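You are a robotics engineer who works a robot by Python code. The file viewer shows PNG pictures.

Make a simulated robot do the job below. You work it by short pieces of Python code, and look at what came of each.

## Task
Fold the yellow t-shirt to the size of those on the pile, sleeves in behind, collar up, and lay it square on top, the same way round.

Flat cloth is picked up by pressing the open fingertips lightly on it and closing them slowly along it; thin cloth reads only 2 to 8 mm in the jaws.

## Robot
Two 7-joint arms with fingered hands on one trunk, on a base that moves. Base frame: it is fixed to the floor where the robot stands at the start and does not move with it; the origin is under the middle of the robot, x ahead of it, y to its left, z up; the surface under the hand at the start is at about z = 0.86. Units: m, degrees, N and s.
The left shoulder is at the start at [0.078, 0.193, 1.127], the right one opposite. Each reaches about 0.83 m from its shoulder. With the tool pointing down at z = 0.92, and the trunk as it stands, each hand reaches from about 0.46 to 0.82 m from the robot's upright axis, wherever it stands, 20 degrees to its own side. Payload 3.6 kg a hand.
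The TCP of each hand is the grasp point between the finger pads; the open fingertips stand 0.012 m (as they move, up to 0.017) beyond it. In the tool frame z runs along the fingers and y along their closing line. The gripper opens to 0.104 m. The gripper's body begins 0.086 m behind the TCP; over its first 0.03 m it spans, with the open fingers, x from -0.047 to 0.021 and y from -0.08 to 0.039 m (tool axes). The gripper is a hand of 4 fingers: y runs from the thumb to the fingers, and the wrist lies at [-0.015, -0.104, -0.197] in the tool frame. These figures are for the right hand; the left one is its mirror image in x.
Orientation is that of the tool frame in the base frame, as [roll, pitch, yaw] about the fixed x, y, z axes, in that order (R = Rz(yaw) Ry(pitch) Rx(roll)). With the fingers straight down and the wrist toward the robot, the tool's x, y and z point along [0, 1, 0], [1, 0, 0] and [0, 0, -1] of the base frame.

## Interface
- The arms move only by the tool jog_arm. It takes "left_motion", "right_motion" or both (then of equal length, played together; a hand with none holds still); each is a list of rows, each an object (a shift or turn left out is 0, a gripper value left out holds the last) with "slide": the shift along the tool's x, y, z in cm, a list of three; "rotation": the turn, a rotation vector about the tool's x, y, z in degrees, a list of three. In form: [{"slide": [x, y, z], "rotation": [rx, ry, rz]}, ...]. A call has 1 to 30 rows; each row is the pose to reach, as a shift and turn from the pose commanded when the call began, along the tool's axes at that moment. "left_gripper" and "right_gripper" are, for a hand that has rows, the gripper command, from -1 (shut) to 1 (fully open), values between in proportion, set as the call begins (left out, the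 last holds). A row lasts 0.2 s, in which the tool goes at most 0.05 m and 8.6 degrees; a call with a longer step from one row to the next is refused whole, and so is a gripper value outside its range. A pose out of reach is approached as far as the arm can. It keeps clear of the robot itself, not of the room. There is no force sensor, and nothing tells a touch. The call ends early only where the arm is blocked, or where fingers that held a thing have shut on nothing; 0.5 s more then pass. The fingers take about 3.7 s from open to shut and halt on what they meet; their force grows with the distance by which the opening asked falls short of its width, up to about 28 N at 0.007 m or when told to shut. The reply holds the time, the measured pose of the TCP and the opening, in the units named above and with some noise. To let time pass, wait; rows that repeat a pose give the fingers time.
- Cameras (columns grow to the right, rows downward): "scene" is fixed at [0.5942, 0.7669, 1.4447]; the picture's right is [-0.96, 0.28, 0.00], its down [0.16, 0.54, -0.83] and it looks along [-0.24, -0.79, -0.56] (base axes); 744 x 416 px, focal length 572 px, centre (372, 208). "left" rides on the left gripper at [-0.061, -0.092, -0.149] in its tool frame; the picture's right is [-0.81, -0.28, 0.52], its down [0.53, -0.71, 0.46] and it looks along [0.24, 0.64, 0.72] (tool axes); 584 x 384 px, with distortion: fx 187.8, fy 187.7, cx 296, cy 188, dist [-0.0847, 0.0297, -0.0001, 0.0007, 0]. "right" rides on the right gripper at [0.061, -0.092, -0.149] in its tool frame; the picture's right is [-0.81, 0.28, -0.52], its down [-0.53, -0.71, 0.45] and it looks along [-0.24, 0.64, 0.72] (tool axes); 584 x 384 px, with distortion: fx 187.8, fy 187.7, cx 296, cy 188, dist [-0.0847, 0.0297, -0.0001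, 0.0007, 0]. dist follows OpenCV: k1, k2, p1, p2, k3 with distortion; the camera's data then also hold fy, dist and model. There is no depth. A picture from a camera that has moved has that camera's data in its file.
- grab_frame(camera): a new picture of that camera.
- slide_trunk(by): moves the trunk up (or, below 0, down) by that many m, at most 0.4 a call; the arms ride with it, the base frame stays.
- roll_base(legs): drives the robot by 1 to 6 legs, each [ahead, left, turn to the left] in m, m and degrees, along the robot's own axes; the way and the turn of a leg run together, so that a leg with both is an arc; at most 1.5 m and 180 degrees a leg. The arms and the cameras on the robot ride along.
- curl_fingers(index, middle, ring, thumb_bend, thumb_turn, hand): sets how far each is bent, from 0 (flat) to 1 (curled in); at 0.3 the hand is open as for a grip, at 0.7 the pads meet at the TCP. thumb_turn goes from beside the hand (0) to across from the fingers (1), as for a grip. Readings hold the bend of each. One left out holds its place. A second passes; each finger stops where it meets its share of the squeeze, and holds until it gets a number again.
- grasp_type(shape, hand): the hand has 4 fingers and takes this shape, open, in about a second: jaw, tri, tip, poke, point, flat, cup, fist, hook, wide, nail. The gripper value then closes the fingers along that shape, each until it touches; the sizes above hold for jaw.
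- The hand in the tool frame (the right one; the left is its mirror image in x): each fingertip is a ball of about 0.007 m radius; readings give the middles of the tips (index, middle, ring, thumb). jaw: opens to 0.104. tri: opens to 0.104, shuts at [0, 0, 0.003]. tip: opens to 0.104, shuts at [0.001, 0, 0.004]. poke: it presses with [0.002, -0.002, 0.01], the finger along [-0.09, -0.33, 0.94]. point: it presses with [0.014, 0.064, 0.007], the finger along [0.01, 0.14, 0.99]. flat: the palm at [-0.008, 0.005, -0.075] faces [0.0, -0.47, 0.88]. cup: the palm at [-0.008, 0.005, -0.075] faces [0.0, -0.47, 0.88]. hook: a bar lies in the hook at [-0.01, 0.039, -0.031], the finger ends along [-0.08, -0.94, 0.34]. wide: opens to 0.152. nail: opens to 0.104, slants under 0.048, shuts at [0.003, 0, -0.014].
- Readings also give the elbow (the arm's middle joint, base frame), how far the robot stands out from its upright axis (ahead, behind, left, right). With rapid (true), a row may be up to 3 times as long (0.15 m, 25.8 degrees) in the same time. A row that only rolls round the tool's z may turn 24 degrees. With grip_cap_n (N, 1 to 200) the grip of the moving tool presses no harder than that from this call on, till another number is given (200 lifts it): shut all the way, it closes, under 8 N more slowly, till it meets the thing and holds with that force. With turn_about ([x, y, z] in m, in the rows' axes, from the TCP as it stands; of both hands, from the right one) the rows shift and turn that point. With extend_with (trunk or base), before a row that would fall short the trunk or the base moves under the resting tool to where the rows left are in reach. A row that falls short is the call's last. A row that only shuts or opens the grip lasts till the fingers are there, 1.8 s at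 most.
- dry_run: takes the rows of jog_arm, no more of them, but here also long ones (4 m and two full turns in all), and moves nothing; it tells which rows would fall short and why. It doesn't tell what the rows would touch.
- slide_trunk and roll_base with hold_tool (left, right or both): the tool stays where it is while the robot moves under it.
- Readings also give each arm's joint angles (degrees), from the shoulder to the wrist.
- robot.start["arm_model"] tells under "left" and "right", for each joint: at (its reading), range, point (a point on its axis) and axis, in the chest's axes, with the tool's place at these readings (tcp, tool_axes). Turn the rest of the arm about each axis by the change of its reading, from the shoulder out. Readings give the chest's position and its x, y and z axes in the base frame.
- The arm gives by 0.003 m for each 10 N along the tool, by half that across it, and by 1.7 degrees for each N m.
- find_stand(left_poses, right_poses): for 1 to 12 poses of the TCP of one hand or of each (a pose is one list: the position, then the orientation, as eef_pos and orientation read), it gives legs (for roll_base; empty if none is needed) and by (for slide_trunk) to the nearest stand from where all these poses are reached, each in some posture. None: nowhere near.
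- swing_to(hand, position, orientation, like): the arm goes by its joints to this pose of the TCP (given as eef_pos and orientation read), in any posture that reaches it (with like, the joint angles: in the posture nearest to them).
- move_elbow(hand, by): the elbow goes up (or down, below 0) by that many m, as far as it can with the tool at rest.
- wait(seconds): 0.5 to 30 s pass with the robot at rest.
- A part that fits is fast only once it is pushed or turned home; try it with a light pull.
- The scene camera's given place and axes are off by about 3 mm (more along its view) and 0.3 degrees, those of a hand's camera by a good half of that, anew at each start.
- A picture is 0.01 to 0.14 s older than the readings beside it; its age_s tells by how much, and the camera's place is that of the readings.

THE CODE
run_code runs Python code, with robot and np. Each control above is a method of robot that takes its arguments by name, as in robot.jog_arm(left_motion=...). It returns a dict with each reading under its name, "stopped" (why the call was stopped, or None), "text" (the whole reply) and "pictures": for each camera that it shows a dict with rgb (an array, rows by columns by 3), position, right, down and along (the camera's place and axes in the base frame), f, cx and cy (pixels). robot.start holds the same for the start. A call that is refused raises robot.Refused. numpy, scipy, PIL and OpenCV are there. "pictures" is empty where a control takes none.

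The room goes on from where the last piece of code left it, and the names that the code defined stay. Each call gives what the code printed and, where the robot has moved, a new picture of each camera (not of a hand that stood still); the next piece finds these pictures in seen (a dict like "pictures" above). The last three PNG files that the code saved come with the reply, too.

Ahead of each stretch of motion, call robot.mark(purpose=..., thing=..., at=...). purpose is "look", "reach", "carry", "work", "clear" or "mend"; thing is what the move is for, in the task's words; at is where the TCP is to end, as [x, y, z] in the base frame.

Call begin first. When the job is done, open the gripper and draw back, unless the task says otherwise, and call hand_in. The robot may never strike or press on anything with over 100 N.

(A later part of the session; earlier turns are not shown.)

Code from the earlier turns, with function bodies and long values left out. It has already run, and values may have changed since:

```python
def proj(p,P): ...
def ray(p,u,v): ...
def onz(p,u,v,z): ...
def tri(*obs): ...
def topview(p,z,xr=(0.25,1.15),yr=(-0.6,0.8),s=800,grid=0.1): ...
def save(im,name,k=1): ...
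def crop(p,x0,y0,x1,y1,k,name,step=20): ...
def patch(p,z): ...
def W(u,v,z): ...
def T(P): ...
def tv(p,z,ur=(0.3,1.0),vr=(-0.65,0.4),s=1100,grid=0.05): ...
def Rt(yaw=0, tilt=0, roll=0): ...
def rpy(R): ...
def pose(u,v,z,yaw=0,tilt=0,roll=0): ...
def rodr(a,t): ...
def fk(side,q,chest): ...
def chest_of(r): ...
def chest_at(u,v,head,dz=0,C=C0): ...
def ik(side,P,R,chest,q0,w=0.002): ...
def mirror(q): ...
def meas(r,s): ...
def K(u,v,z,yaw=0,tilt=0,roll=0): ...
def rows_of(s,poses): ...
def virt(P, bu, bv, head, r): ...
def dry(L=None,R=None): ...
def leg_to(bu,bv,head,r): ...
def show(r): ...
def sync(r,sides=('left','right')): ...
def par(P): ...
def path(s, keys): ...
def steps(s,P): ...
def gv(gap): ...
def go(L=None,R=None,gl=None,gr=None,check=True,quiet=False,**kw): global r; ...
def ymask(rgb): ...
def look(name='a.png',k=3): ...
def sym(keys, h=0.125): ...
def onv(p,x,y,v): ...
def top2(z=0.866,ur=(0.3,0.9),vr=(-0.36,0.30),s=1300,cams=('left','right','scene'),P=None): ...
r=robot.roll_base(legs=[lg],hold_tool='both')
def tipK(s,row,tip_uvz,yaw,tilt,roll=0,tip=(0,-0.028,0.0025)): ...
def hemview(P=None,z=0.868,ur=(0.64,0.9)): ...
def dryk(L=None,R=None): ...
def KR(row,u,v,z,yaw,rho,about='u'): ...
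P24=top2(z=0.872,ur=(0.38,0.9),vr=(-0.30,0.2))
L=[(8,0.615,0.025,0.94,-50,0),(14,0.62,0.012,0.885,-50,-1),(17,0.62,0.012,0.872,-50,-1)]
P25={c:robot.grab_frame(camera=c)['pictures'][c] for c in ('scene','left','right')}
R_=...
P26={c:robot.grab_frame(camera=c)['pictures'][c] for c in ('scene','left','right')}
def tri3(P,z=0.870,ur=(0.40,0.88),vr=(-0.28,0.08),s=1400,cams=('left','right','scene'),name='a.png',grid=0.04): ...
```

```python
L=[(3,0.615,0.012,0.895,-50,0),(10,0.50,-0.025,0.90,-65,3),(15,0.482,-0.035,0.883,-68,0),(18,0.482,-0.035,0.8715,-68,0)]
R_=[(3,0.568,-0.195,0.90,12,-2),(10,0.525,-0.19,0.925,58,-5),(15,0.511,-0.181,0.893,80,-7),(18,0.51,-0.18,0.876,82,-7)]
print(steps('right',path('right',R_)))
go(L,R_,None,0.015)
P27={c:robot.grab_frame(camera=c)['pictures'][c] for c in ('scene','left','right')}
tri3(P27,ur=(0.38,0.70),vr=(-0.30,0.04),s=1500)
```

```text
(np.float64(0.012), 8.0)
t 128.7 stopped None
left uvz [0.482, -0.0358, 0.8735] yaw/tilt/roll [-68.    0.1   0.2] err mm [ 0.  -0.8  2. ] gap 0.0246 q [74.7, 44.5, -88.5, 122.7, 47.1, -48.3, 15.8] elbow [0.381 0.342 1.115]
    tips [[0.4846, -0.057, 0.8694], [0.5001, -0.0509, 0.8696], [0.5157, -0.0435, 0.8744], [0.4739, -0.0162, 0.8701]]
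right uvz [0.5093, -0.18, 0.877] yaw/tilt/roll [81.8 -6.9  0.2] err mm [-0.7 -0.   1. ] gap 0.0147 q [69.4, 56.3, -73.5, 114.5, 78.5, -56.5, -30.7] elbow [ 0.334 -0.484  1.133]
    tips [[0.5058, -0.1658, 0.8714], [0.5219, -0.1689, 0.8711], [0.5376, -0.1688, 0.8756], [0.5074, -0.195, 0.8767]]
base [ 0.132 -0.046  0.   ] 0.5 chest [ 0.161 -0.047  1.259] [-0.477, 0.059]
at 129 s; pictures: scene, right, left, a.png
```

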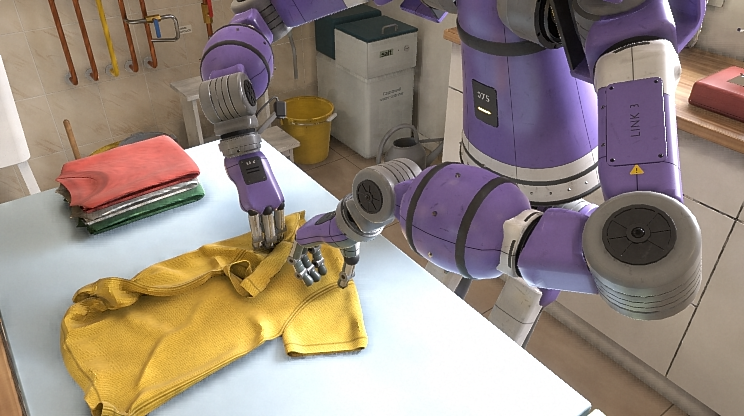

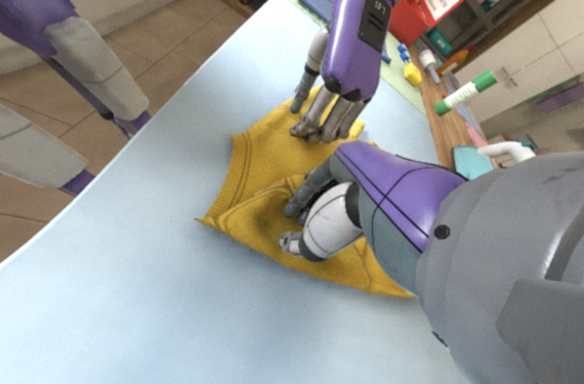

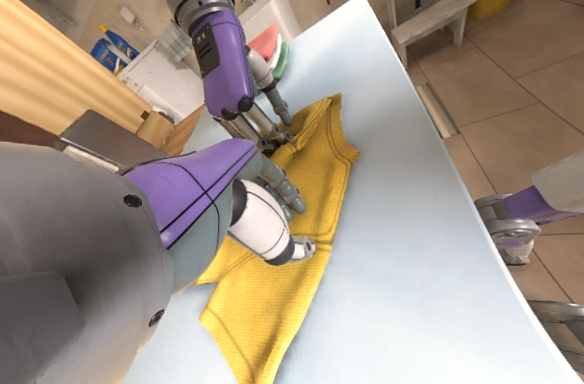

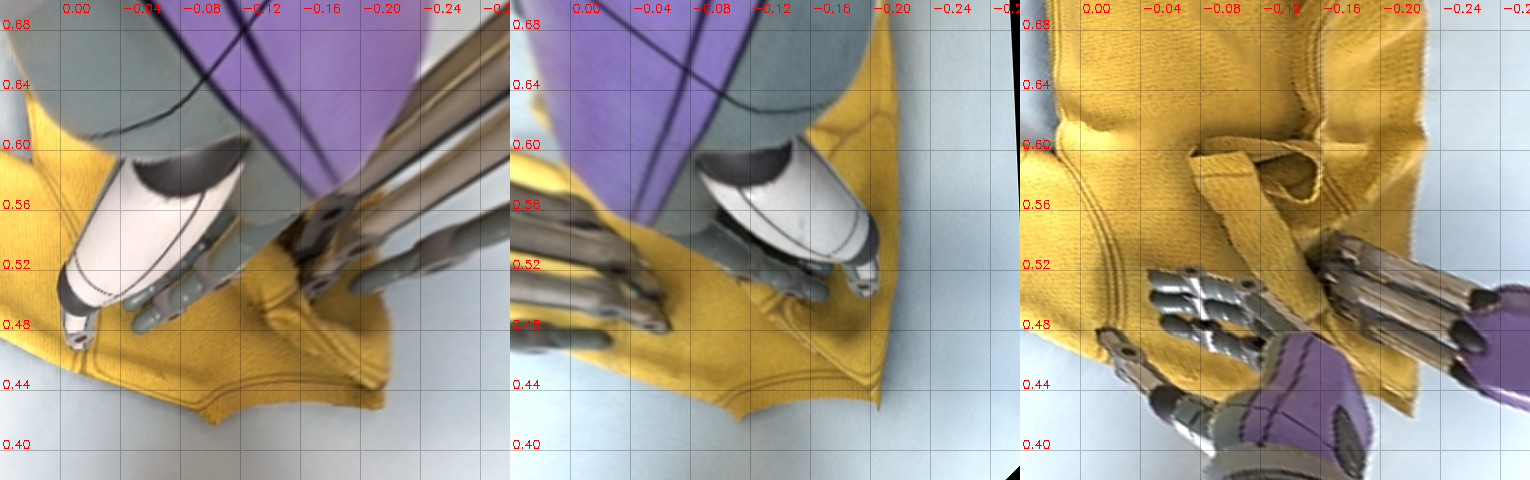

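```python
go(None,[(2,0.508,-0.186,0.8752,82,-7),(12,0.492,-0.24,0.8752,80,-7)])
P28={c:robot.grab_frame(camera=c)['pictures'][c] for c in ('scene','left','right')}
tri3(P28,ur=(0.38,0.86),vr=(-0.30,0.04),s=1500)
```

```text
time_s: 131.3
left_eef_pos: [0.4663, 0.1266, 0.874]
left_orientation: [179.7, -0.2, 41.5]
left_finger_gap: 0.0255
left_shape: jaw
left_bend: [0.61, 0.6, 0.6, 0.61, 1.0]
left_fingertips: [[-0.0056, 0.0207, 0.0041], [0.0111, 0.0208, 0.004], [0.0283, 0.0198, -0.0008], [-0.0002, -0.0212, 0.0034]]
left_joint angles: [74.6, 44.5, -88.4, 122.8, 47.1, -48.2, 15.8]
left_elbow: [0.245, 0.451, 1.114]
right_eef_pos: [0.543, -0.0519, 0.8767]
right_orientation: [-173.4, -0.1, -169.9]
right_finger_gap: 0.0159
right_shape: jaw
right_bend: [0.65, 0.64, 0.64, 0.64, 1.0]
right_fingertips: [[0.0044, 0.0141, 0.0034], [-0.0109, 0.0134, 0.0043], [-0.0264, 0.0152, -0.0005], [0.0004, -0.0166, 0.0035]]
right_joint angles: [66.4, 65.5, -71.8, 116.5, 83.5, -53.2, -37.7]
right_elbow: [0.452, -0.383, 1.153]
right joints allow a turn about the tool's z of: [110.0, -180.0]
trunk travel left (down, up): [-0.477, 0.059]
robot x, y, heading: [0.1399, 0.0005, 20.0]
stands out: [0.42, 0.26, 0.45, 0.54]
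chest position: [0.1673, 0.0094, 1.2585]
chest axes: [[0.8904, 0.3129, -0.3306], [-0.3315, 0.9434, 0.0], [0.3119, 0.1096, 0.9438]]
stopped in row 10 (left hand): the held thing left the tool; the commanded pose is now the measured one
t 131.3 stopped stopped in row 10 (left hand): the held thing left the tool; the commanded pose is now the measured one
left uvz [0.4818, -0.0363, 0.874] yaw/tilt/roll [-68.    0.3   0.2] err mm [-0.2 -1.3  2.5] gap 0.0255 q [74.6, 44.5, -88.4, 122.8, 47.1, -48.2, 15.8] elbow [0.381 0.343 1.114]
    tips [[0.4844, -0.0576, 0.87], [0.4999, -0.0515, 0.8701], [0.5155, -0.0441, 0.875], [0.4737, -0.0167, 0.8705]]
right uvz [0.4945, -0.2302, 0.8767] yaw/tilt/roll [80.6 -6.6  0.1] err mm [2.5 9.8 1.5] gap 0.0159 q [66.4, 65.5, -71.8, 116.5, 83.5, -53.2, -37.7] elbow [ 0.298 -0.512  1.153]
    tips [[0.4924, -0.216, 0.8717], [0.5074, -0.2193, 0.8709], [0.523, -0.2195, 0.8754], [0.4914, -0.2468, 0.8751]]
base [ 0.132 -0.046  0.   ] 0.5 chest [ 0.161 -0.047  1.258] [-0.477, 0.059]
at 131 s; pictures: scene, right, a.png
```

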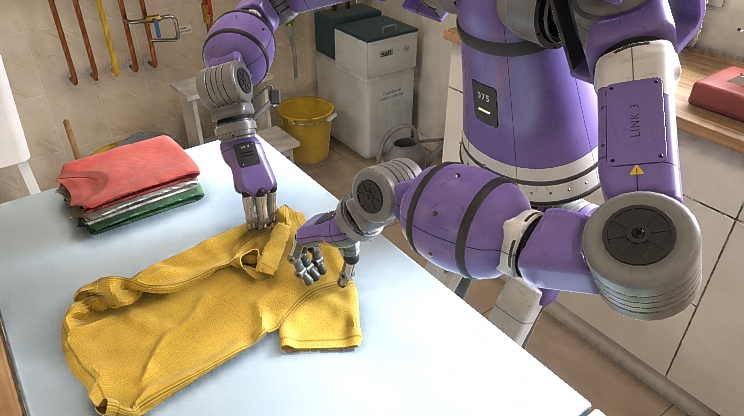

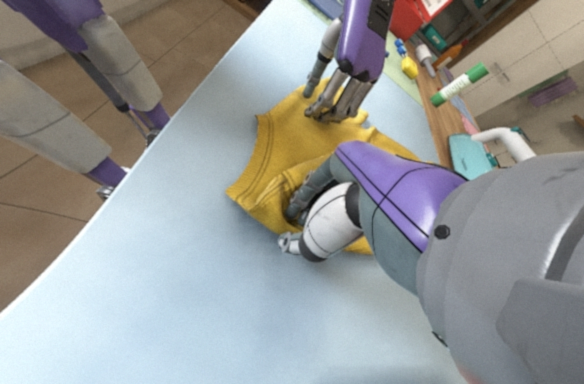

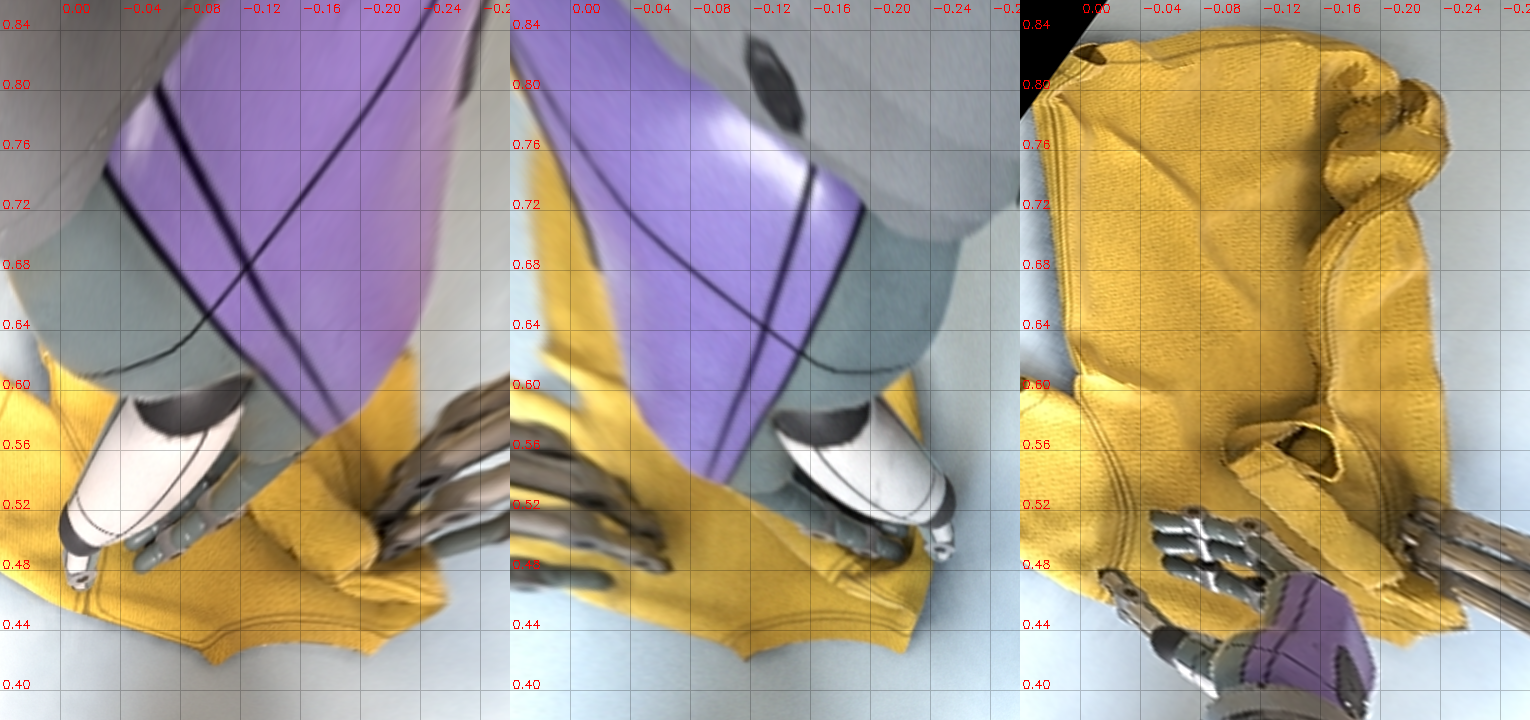

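```python
sync(r)
robot.mark(purpose="mend",thing="bunched right hem corner of the yellow t-shirt",at=[float(x) for x in W(0.78,-0.2,0.89)])
L=[(4,0.482,-0.034,0.905,-68,0),(9,0.53,0.0,0.97,-58,0),(16,0.66,0.04,1.0,-40,0)]
R_=[(4,0.494,-0.236,0.91,80,-6),(9,0.55,-0.26,0.97,66,-2),(16,0.71,-0.25,0.99,40,0)]
print(steps('right',path('right',R_)))
go(L,R_,None,0.04)
P29=top2(z=0.872,ur=(0.38,0.9),vr=(-0.30,0.2))
```

```text
(np.float64(0.031), 5.0)
t 135.0 stopped None
left uvz [0.6603, 0.0398, 0.9998] yaw/tilt/roll [-40.1  -0.   -0.2] err mm [ 0.3 -0.2 -0.2] gap 0.0261 q [91.3, 45.1, -76.2, 104.3, 66.0, -58.7, 20.3] elbow [0.411 0.347 1.184]
    tips [[0.6726, 0.0221, 0.9957], [0.6834, 0.0348, 0.9958], [0.6937, 0.0486, 1.0005], [0.644, 0.0532, 0.9964]]
right uvz [0.7103, -0.2496, 0.9898] yaw/tilt/roll [40.  -0.3 -0.2] err mm [ 0.3  0.4 -0.2] gap 0.0408 q [84.1, 49.9, -63.9, 87.8, 78.2, -58.9, -7.8] elbow [ 0.385 -0.462  1.169]
    tips [[0.7272, -0.2284, 0.9856], [0.7379, -0.2405, 0.9859], [0.7486, -0.2529, 0.9894], [0.6894, -0.268, 0.9869]]
base [ 0.132 -0.046  0.   ] 0.5 chest [ 0.161 -0.047  1.258] [-0.477, 0.059]
at 135 s; pictures: scene, right, left, t_left.png, t_right.png, t_scene.png
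```

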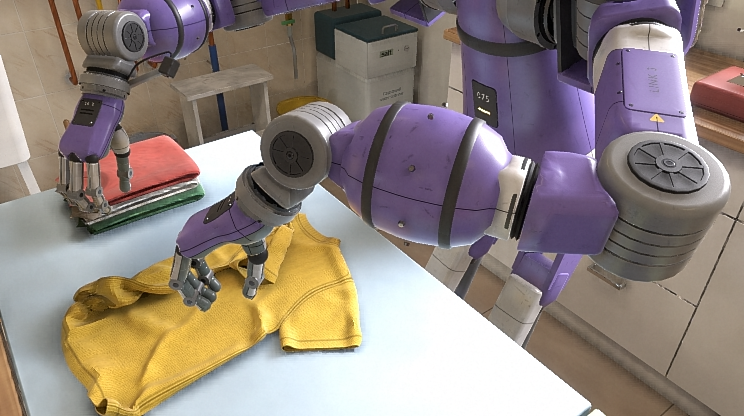

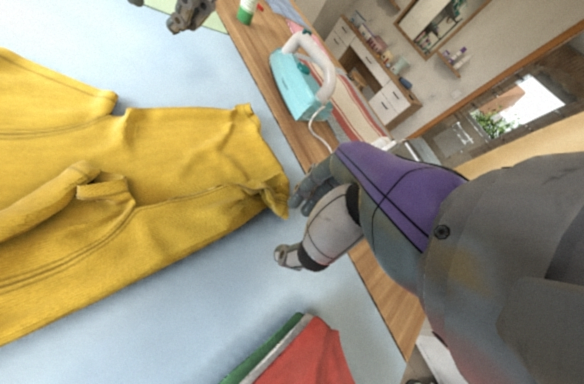

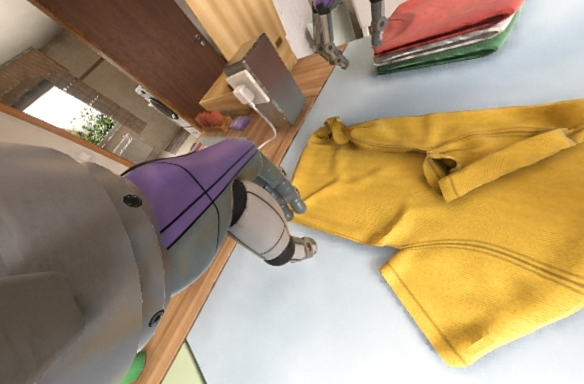

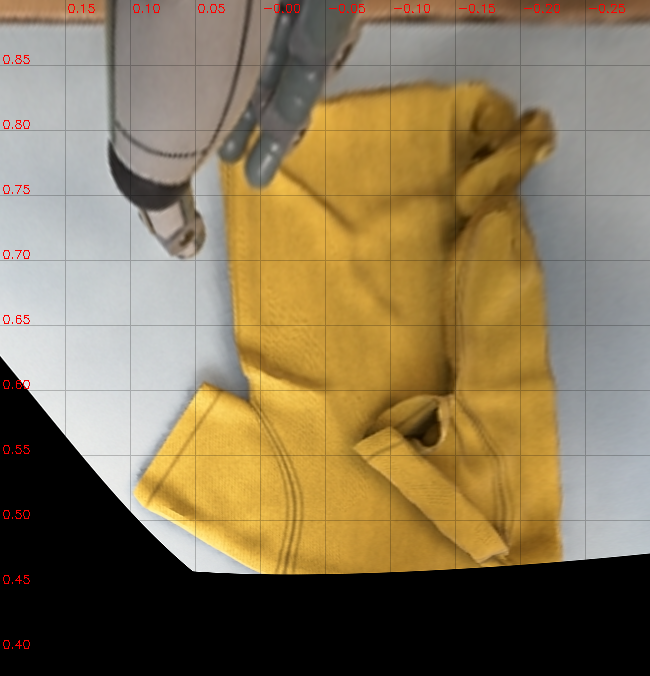

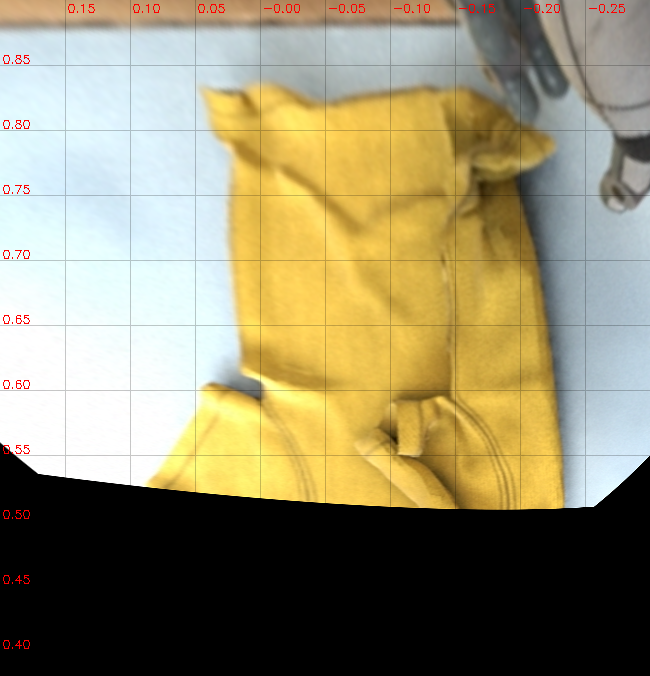

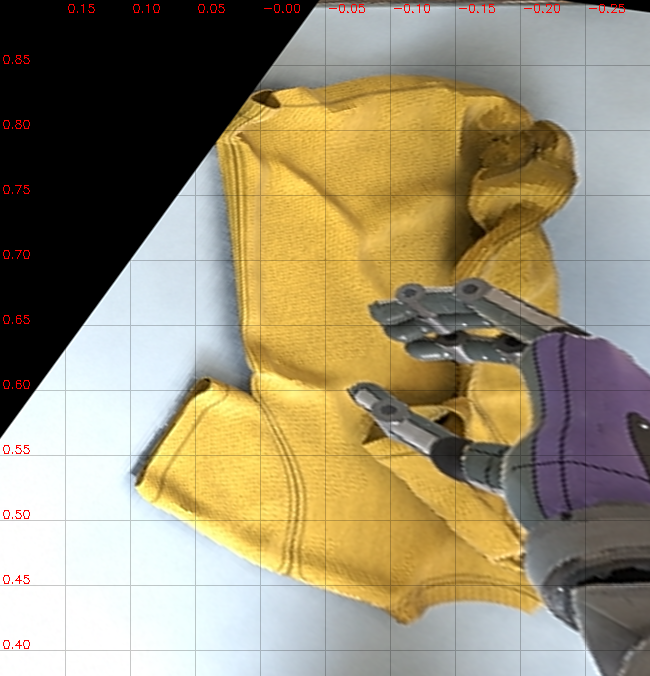

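```python
crop(P29['right'],200,140,320,240,9,'a.png',10); crop(P29['left'],280,100,400,180,9,'c.png',10); crop(P29['scene'],50,260,190,350,8,'b.png',10)
X,e=tri((P29['right'],287,218),(P29['left'],332,118)); print(T(X),e)
```

```text
[ 0.799 -0.225  0.866] [0.0040117119168016375, 0.004011711916801592]
at 135 s; pictures: a.png, c.png, b.png
```

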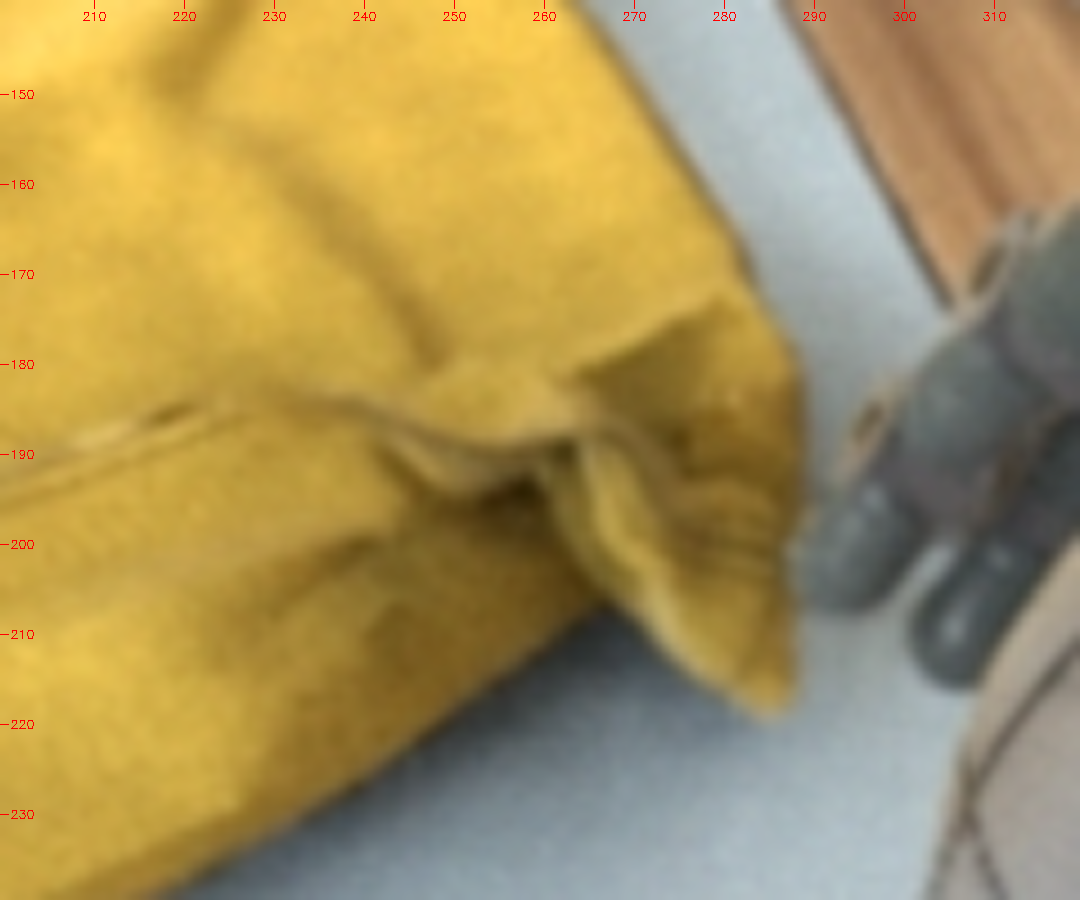

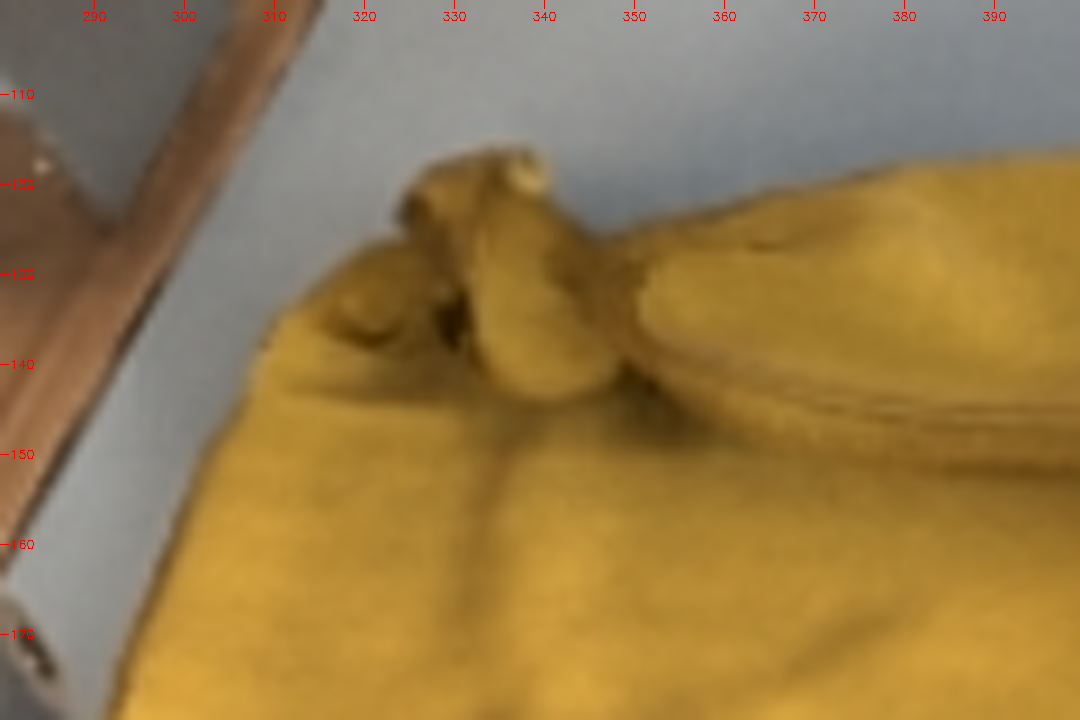

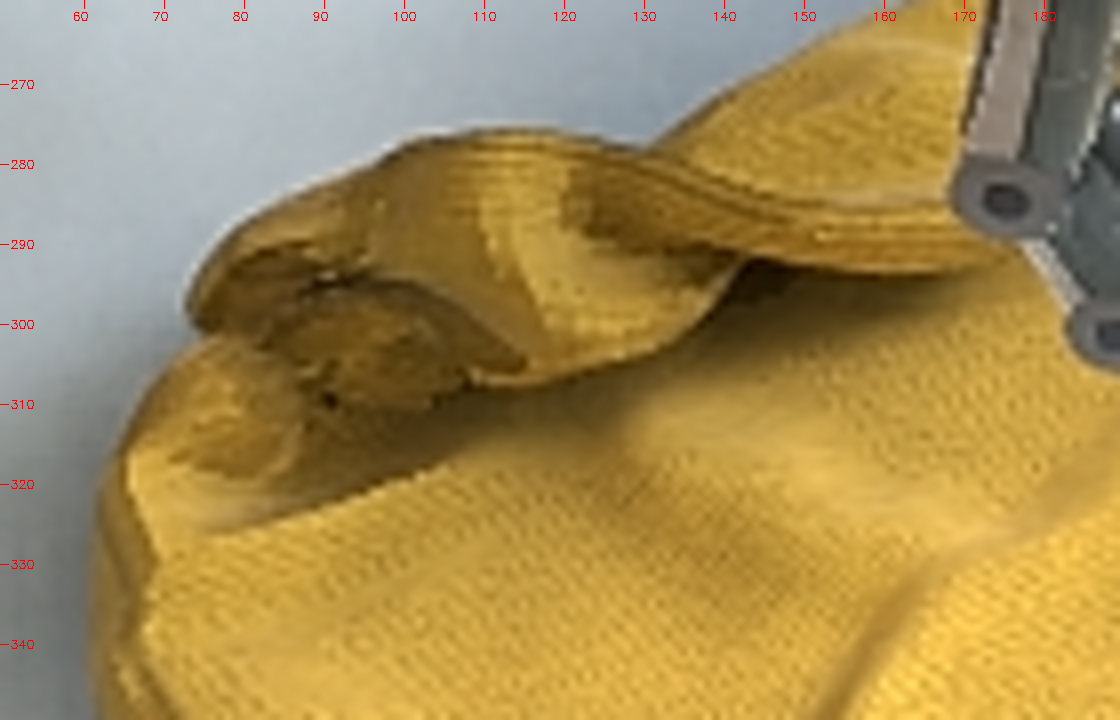

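```python
L=[(7,0.745,-0.04,0.95,-45,4),(12,0.772,-0.072,0.915,-48,5)]
R_=[(7,0.77,-0.222,0.955,25,0),(12,0.786,-0.212,0.925,18,0)]
go(L,R_,None,0.032)
P30={c:robot.grab_frame(camera=c)['pictures'][c] for c in ('scene','left','right')}
tri3(P30,z=0.878,ur=(0.66,0.88),vr=(-0.28,-0.04),s=2400,grid=0.02,cams=('left','right'))
crop(P30['right'],180,140,340,280,7,'b.png',10)
```

```text
t 137.9 stopped None
left uvz [0.7726, -0.0716, 0.9139] yaw/tilt/roll [-47.8   5.1  -0.2] err mm [ 0.6  0.4 -1.1] gap 0.0261 q [86.9, 14.4, -76.6, 56.4, 75.1, -42.5, -10.5] elbow [0.469 0.195 1.141]
    tips [[0.7826, -0.0909, 0.9117], [0.795, -0.0798, 0.9117], [0.8068, -0.0672, 0.9164], [0.7585, -0.0563, 0.9086]]
right uvz [0.7861, -0.212, 0.9246] yaw/tilt/roll [18.  -0.3 -0. ] err mm [ 0.1  0.  -0.4] gap 0.0312 q [83.9, 32.8, -69.1, 68.1, 57.9, -52.5, 17.3] elbow [ 0.434 -0.386  1.143]
    tips [[0.8057, -0.1989, 0.9211], [0.8116, -0.2143, 0.921], [0.8167, -0.2302, 0.9245], [0.7636, -0.2184, 0.9221]]
base [ 0.132 -0.046  0.   ] 0.5 chest [ 0.161 -0.047  1.259] [-0.477, 0.059]
at 138 s; pictures: scene, right, left, a.png, b.png
```

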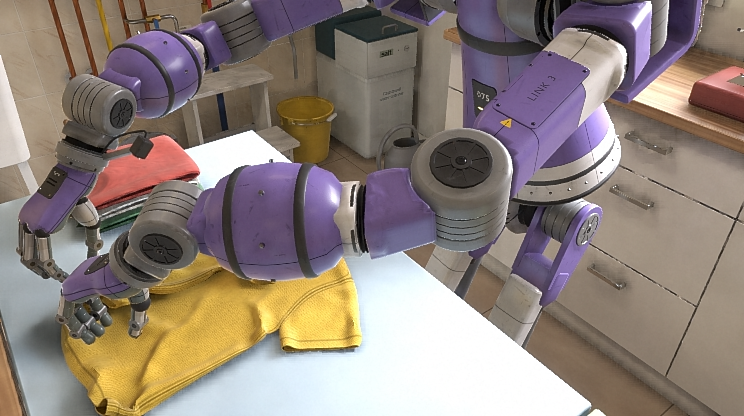

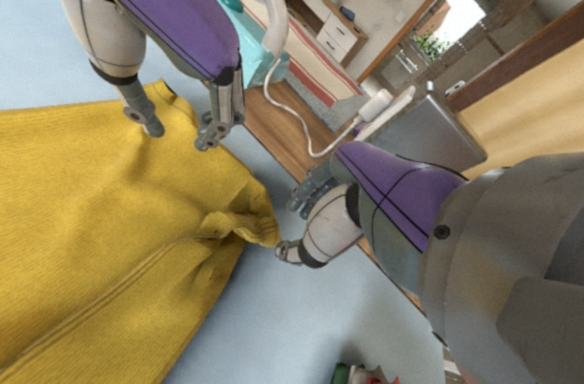

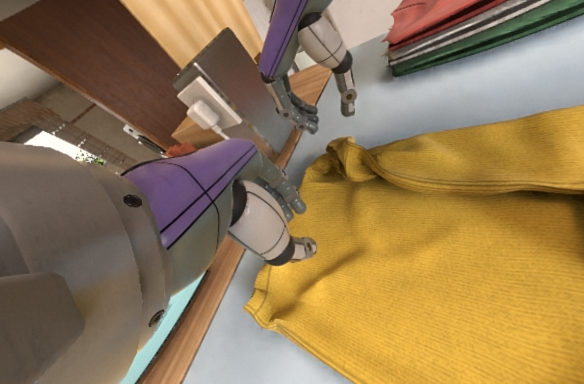

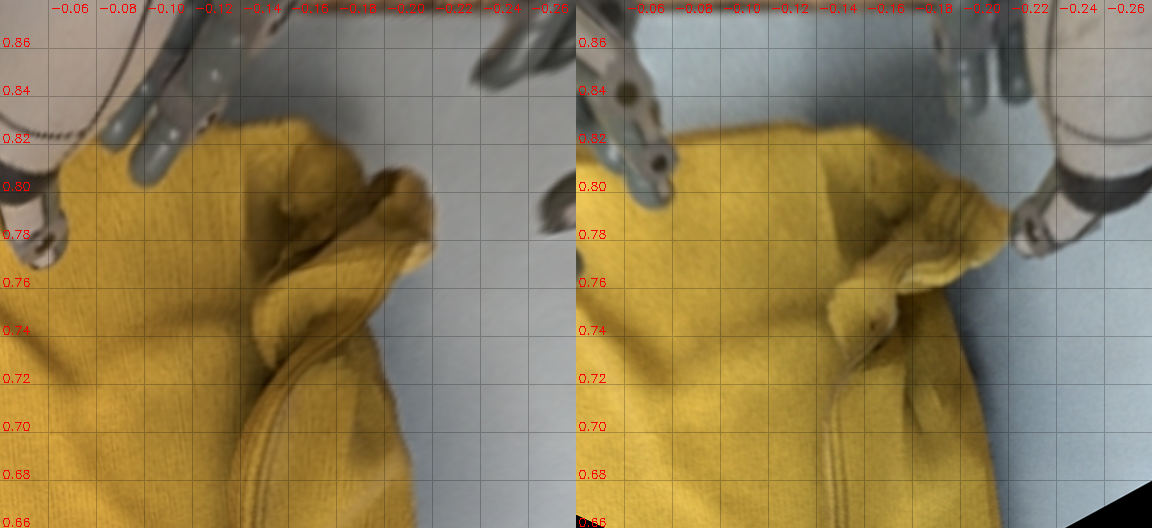

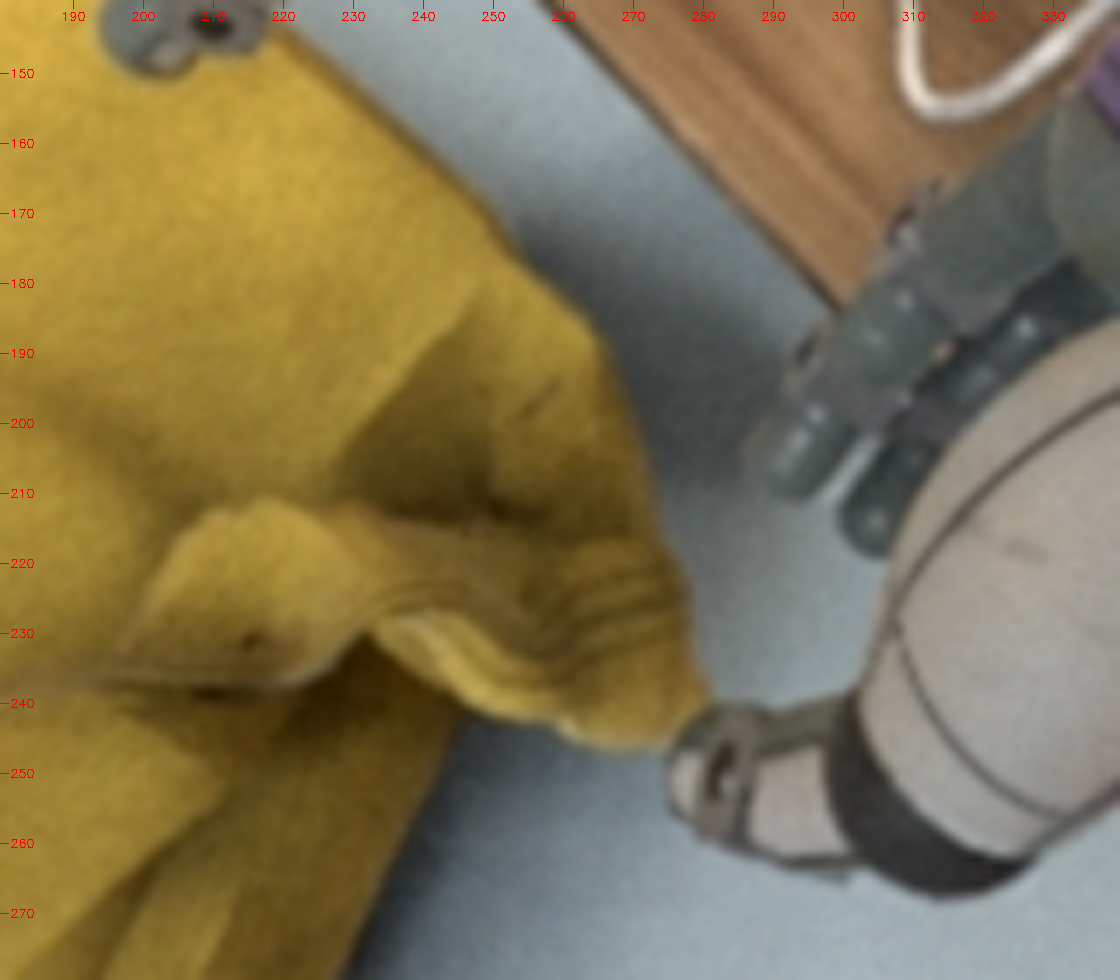

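```python
go([(5,0.775,-0.078,0.884,-48,0),(8,0.775,-0.078,0.872,-48,-1)],[(5,0.784,-0.208,0.889,18,-1),(8,0.783,-0.207,0.875,18,-2)],quiet=True)
go(None,[(7,0.783,-0.207,0.875,18,-2)],gr=0)
look('b.png')
```

```text
t 143.5 stopped None
left uvz [0.7756, -0.0791, 0.8739] yaw/tilt/roll [-48.   -0.8  -0.1] err mm [ 0.6 -1.1  1.9] gap 0.0246 q [86.2, 4.5, -75.9, 38.8, 78.2, -44.8, -20.0] elbow [0.471 0.141 1.136]
    tips [[0.7843, -0.0976, 0.8695], [0.7977, -0.0871, 0.8696], [0.8099, -0.0749, 0.8744], [0.7616, -0.0641, 0.8709]]
right uvz [0.7829, -0.2072, 0.8756] yaw/tilt/roll [18.  -1.9  0. ] err mm [-0.1 -0.2  0.6] gap 0.0 q [80.5, 29.1, -69.6, 61.6, 56.9, -48.6, 15.1] elbow [ 0.434 -0.368  1.124]
    tips [[0.7867, -0.1986, 0.8704], [0.792, -0.2105, 0.8696], [0.7907, -0.2333, 0.876], [0.7755, -0.2084, 0.8711]]
base [ 0.132 -0.046  0.   ] 0.5 chest [ 0.16  -0.047  1.259] [-0.477, 0.059]
at 144 s; pictures: scene, right, left, b.png
```

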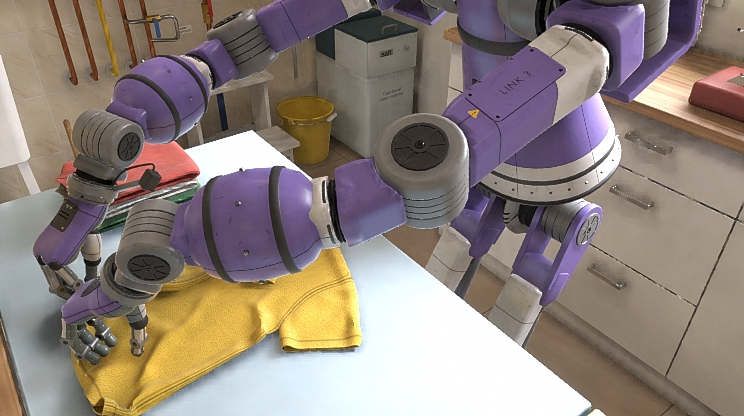

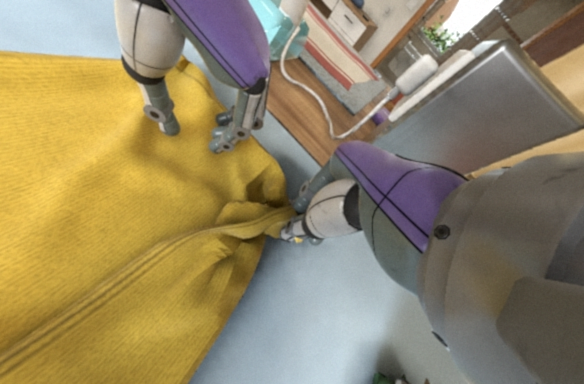

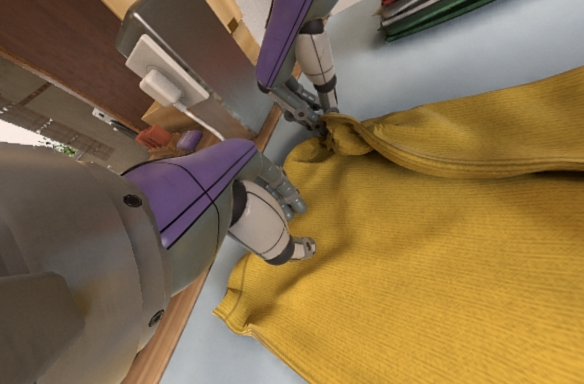

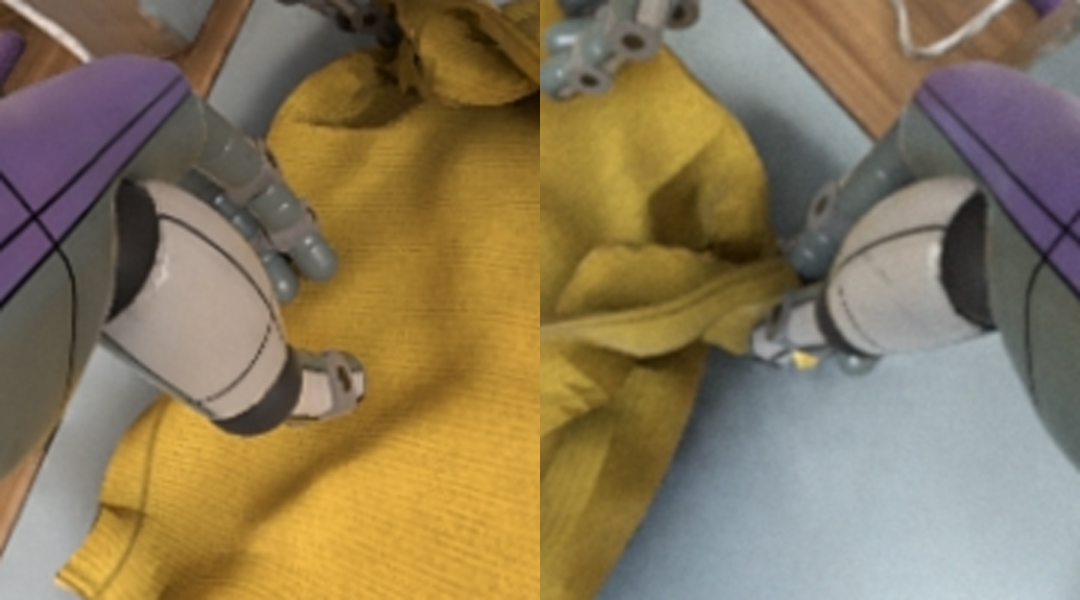

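```python
go(None,[(4,0.795,-0.222,0.90,18,0),(10,0.815,-0.25,0.925,18,4,-8)])
P31={c:robot.grab_frame(camera=c)['pictures'][c] for c in ('scene','left','right')}
crop(P31['right'],100,120,340,330,5,'b.png',10); crop(P31['left'],240,60,480,240,5,'c.png',10)
```

```text
t 146.2 stopped None
left uvz [0.7757, -0.0793, 0.8737] yaw/tilt/roll [-48.   -0.8  -0.1] err mm [ 0.7 -1.3  1.7] gap 0.0258 q [86.2, 4.5, -76.0, 38.8, 78.2, -44.8, -20.0] elbow [0.471 0.141 1.136]
    tips [[0.7844, -0.0978, 0.8693], [0.7979, -0.0869, 0.8687], [0.8109, -0.0771, 0.8733], [0.7618, -0.0642, 0.8707]]
right uvz [0.8151, -0.2496, 0.925] yaw/tilt/roll [18.   4.  -7.9] err mm [0.1 0.4 0. ] gap 0.0 q [83.7, 32.7, -68.8, 64.2, 50.6, -47.9, 14.8] elbow [ 0.434 -0.386  1.142]
    tips [[0.8196, -0.2415, 0.9195], [0.8249, -0.2534, 0.9207], [0.8225, -0.2755, 0.9291], [0.8084, -0.2512, 0.9197]]
base [ 0.132 -0.046  0.   ] 0.5 chest [ 0.16  -0.047  1.259] [-0.477, 0.059]
at 147 s; pictures: scene, right, b.png, c.png
```

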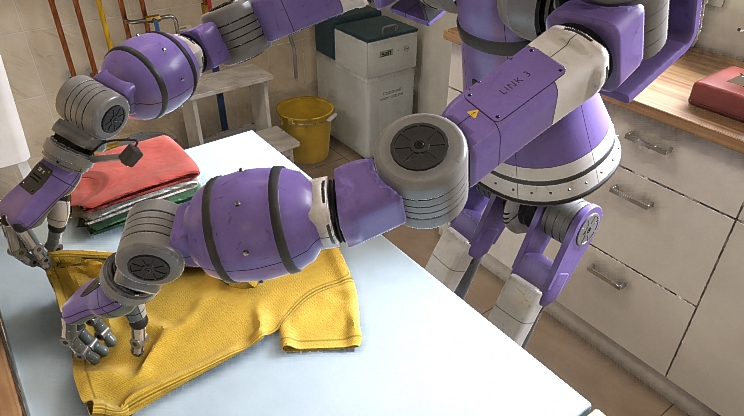

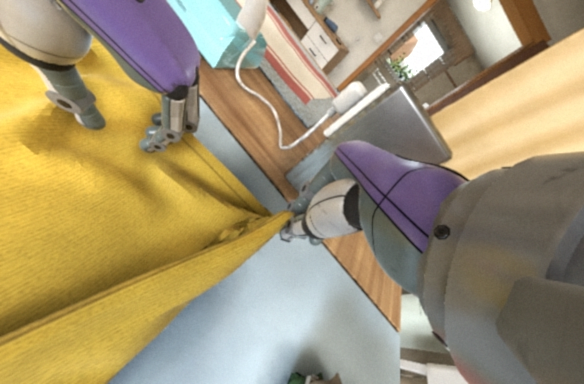

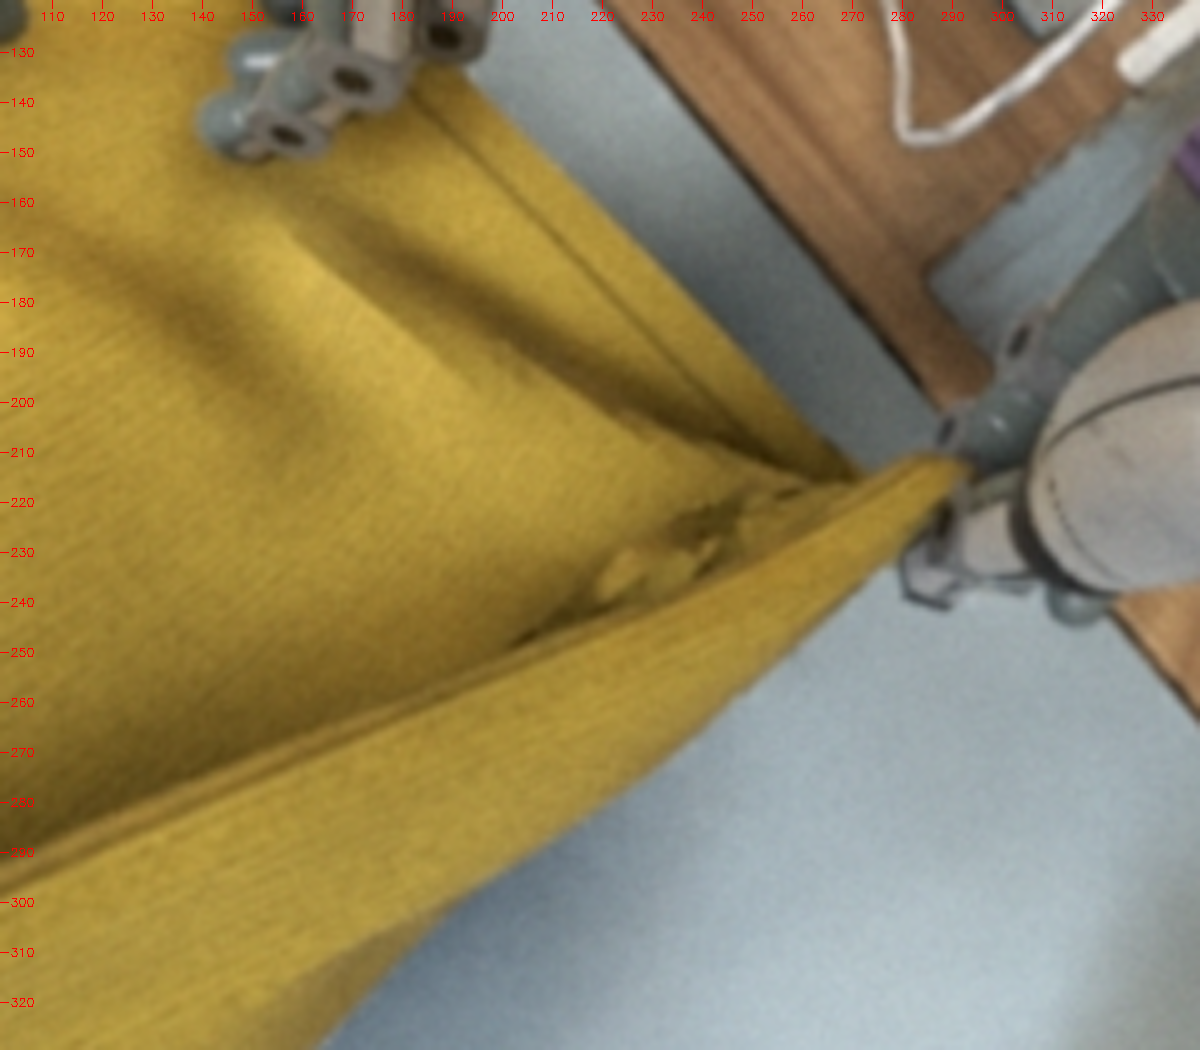

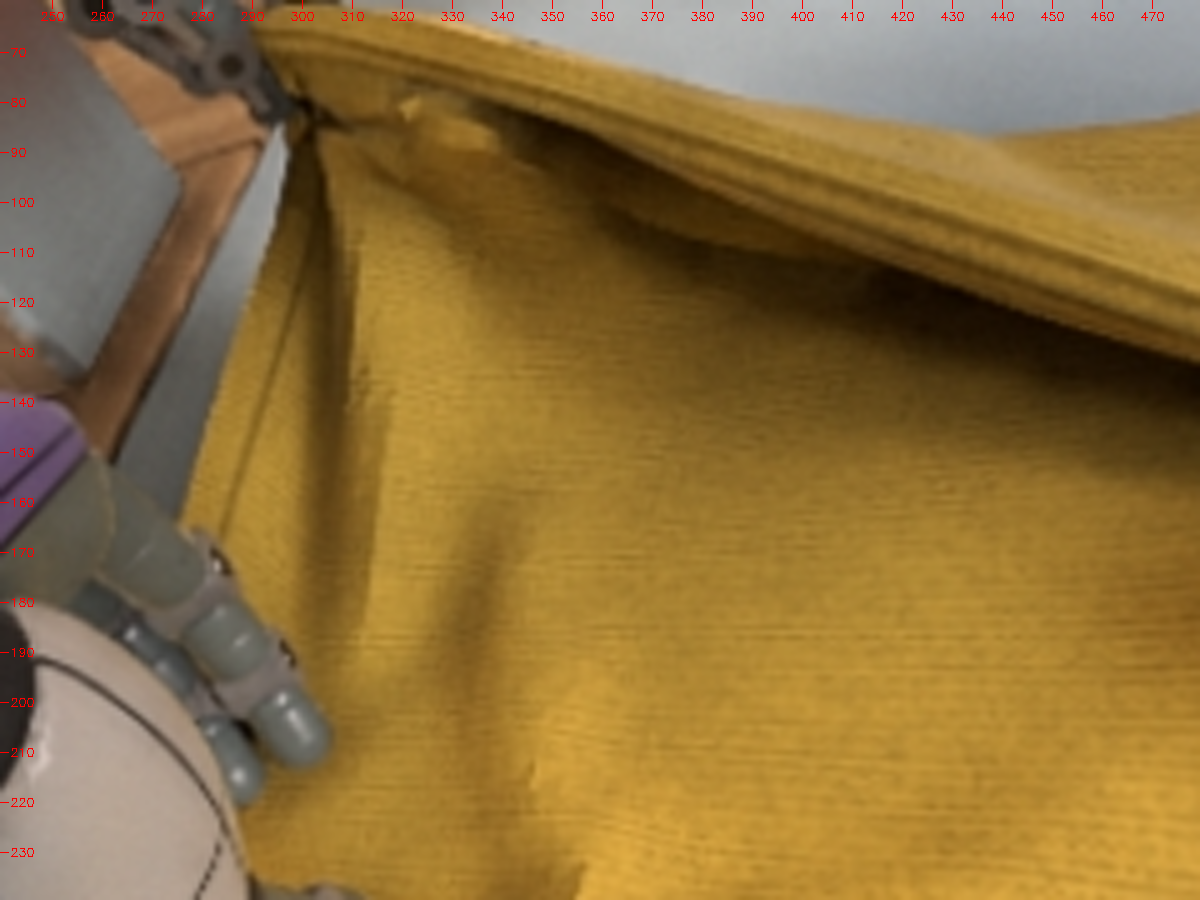

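```python
L=[(3,0.775,-0.075,0.90,-48,0),(9,0.745,0.05,0.97,-40,0),(16,0.72,0.16,1.02,-30,0)]
R_=[(4,0.815,-0.232,0.932,16,4,-16),(10,0.815,-0.185,0.933,13,3,-38),(16,0.812,-0.15,0.908,10,0,-50)]
print(steps('left',path('left',L)),steps('right',path('right',R_)))
go(L,R_)
P32={c:robot.grab_frame(camera=c)['pictures'][c] for c in ('scene','left','right')}
tri3(P32,ur=(0.40,0.88),vr=(-0.28,0.08))
```

```text
(np.float64(0.031), 1.9) (np.float64(0.01), 4.2)
t 150.2 stopped None
left uvz [0.7202, 0.1603, 1.0192] yaw/tilt/roll [-29.9   0.1  -0.1] err mm [ 0.2  0.3 -0.8] gap 0.0252 q [92.9, 52.0, -72.6, 90.3, 75.4, -57.5, 7.8] elbow [0.389 0.374 1.2  ]
    tips [[0.7343, 0.1454, 1.0151], [0.7431, 0.1601, 1.0152], [0.753, 0.1733, 1.0192], [0.7023, 0.1702, 1.0159]]
right uvz [0.8122, -0.1508, 0.9074] yaw/tilt/roll [ 10.   -0.1 -50.2] err mm [ 0.2 -0.8 -0.6] gap 0.0 q [86.2, -2.4, -87.4, 39.2, 10.4, -72.8, 34.7] elbow [ 0.466 -0.198  1.131]
    tips [[0.8183, -0.1489, 0.8987], [0.8213, -0.1574, 0.9083], [0.8145, -0.1677, 0.9286], [0.8055, -0.1548, 0.9035]]
base [ 0.132 -0.046  0.   ] 0.5 chest [ 0.161 -0.047  1.258] [-0.477, 0.059]
at 150 s; pictures: scene, right, left, a.png
```

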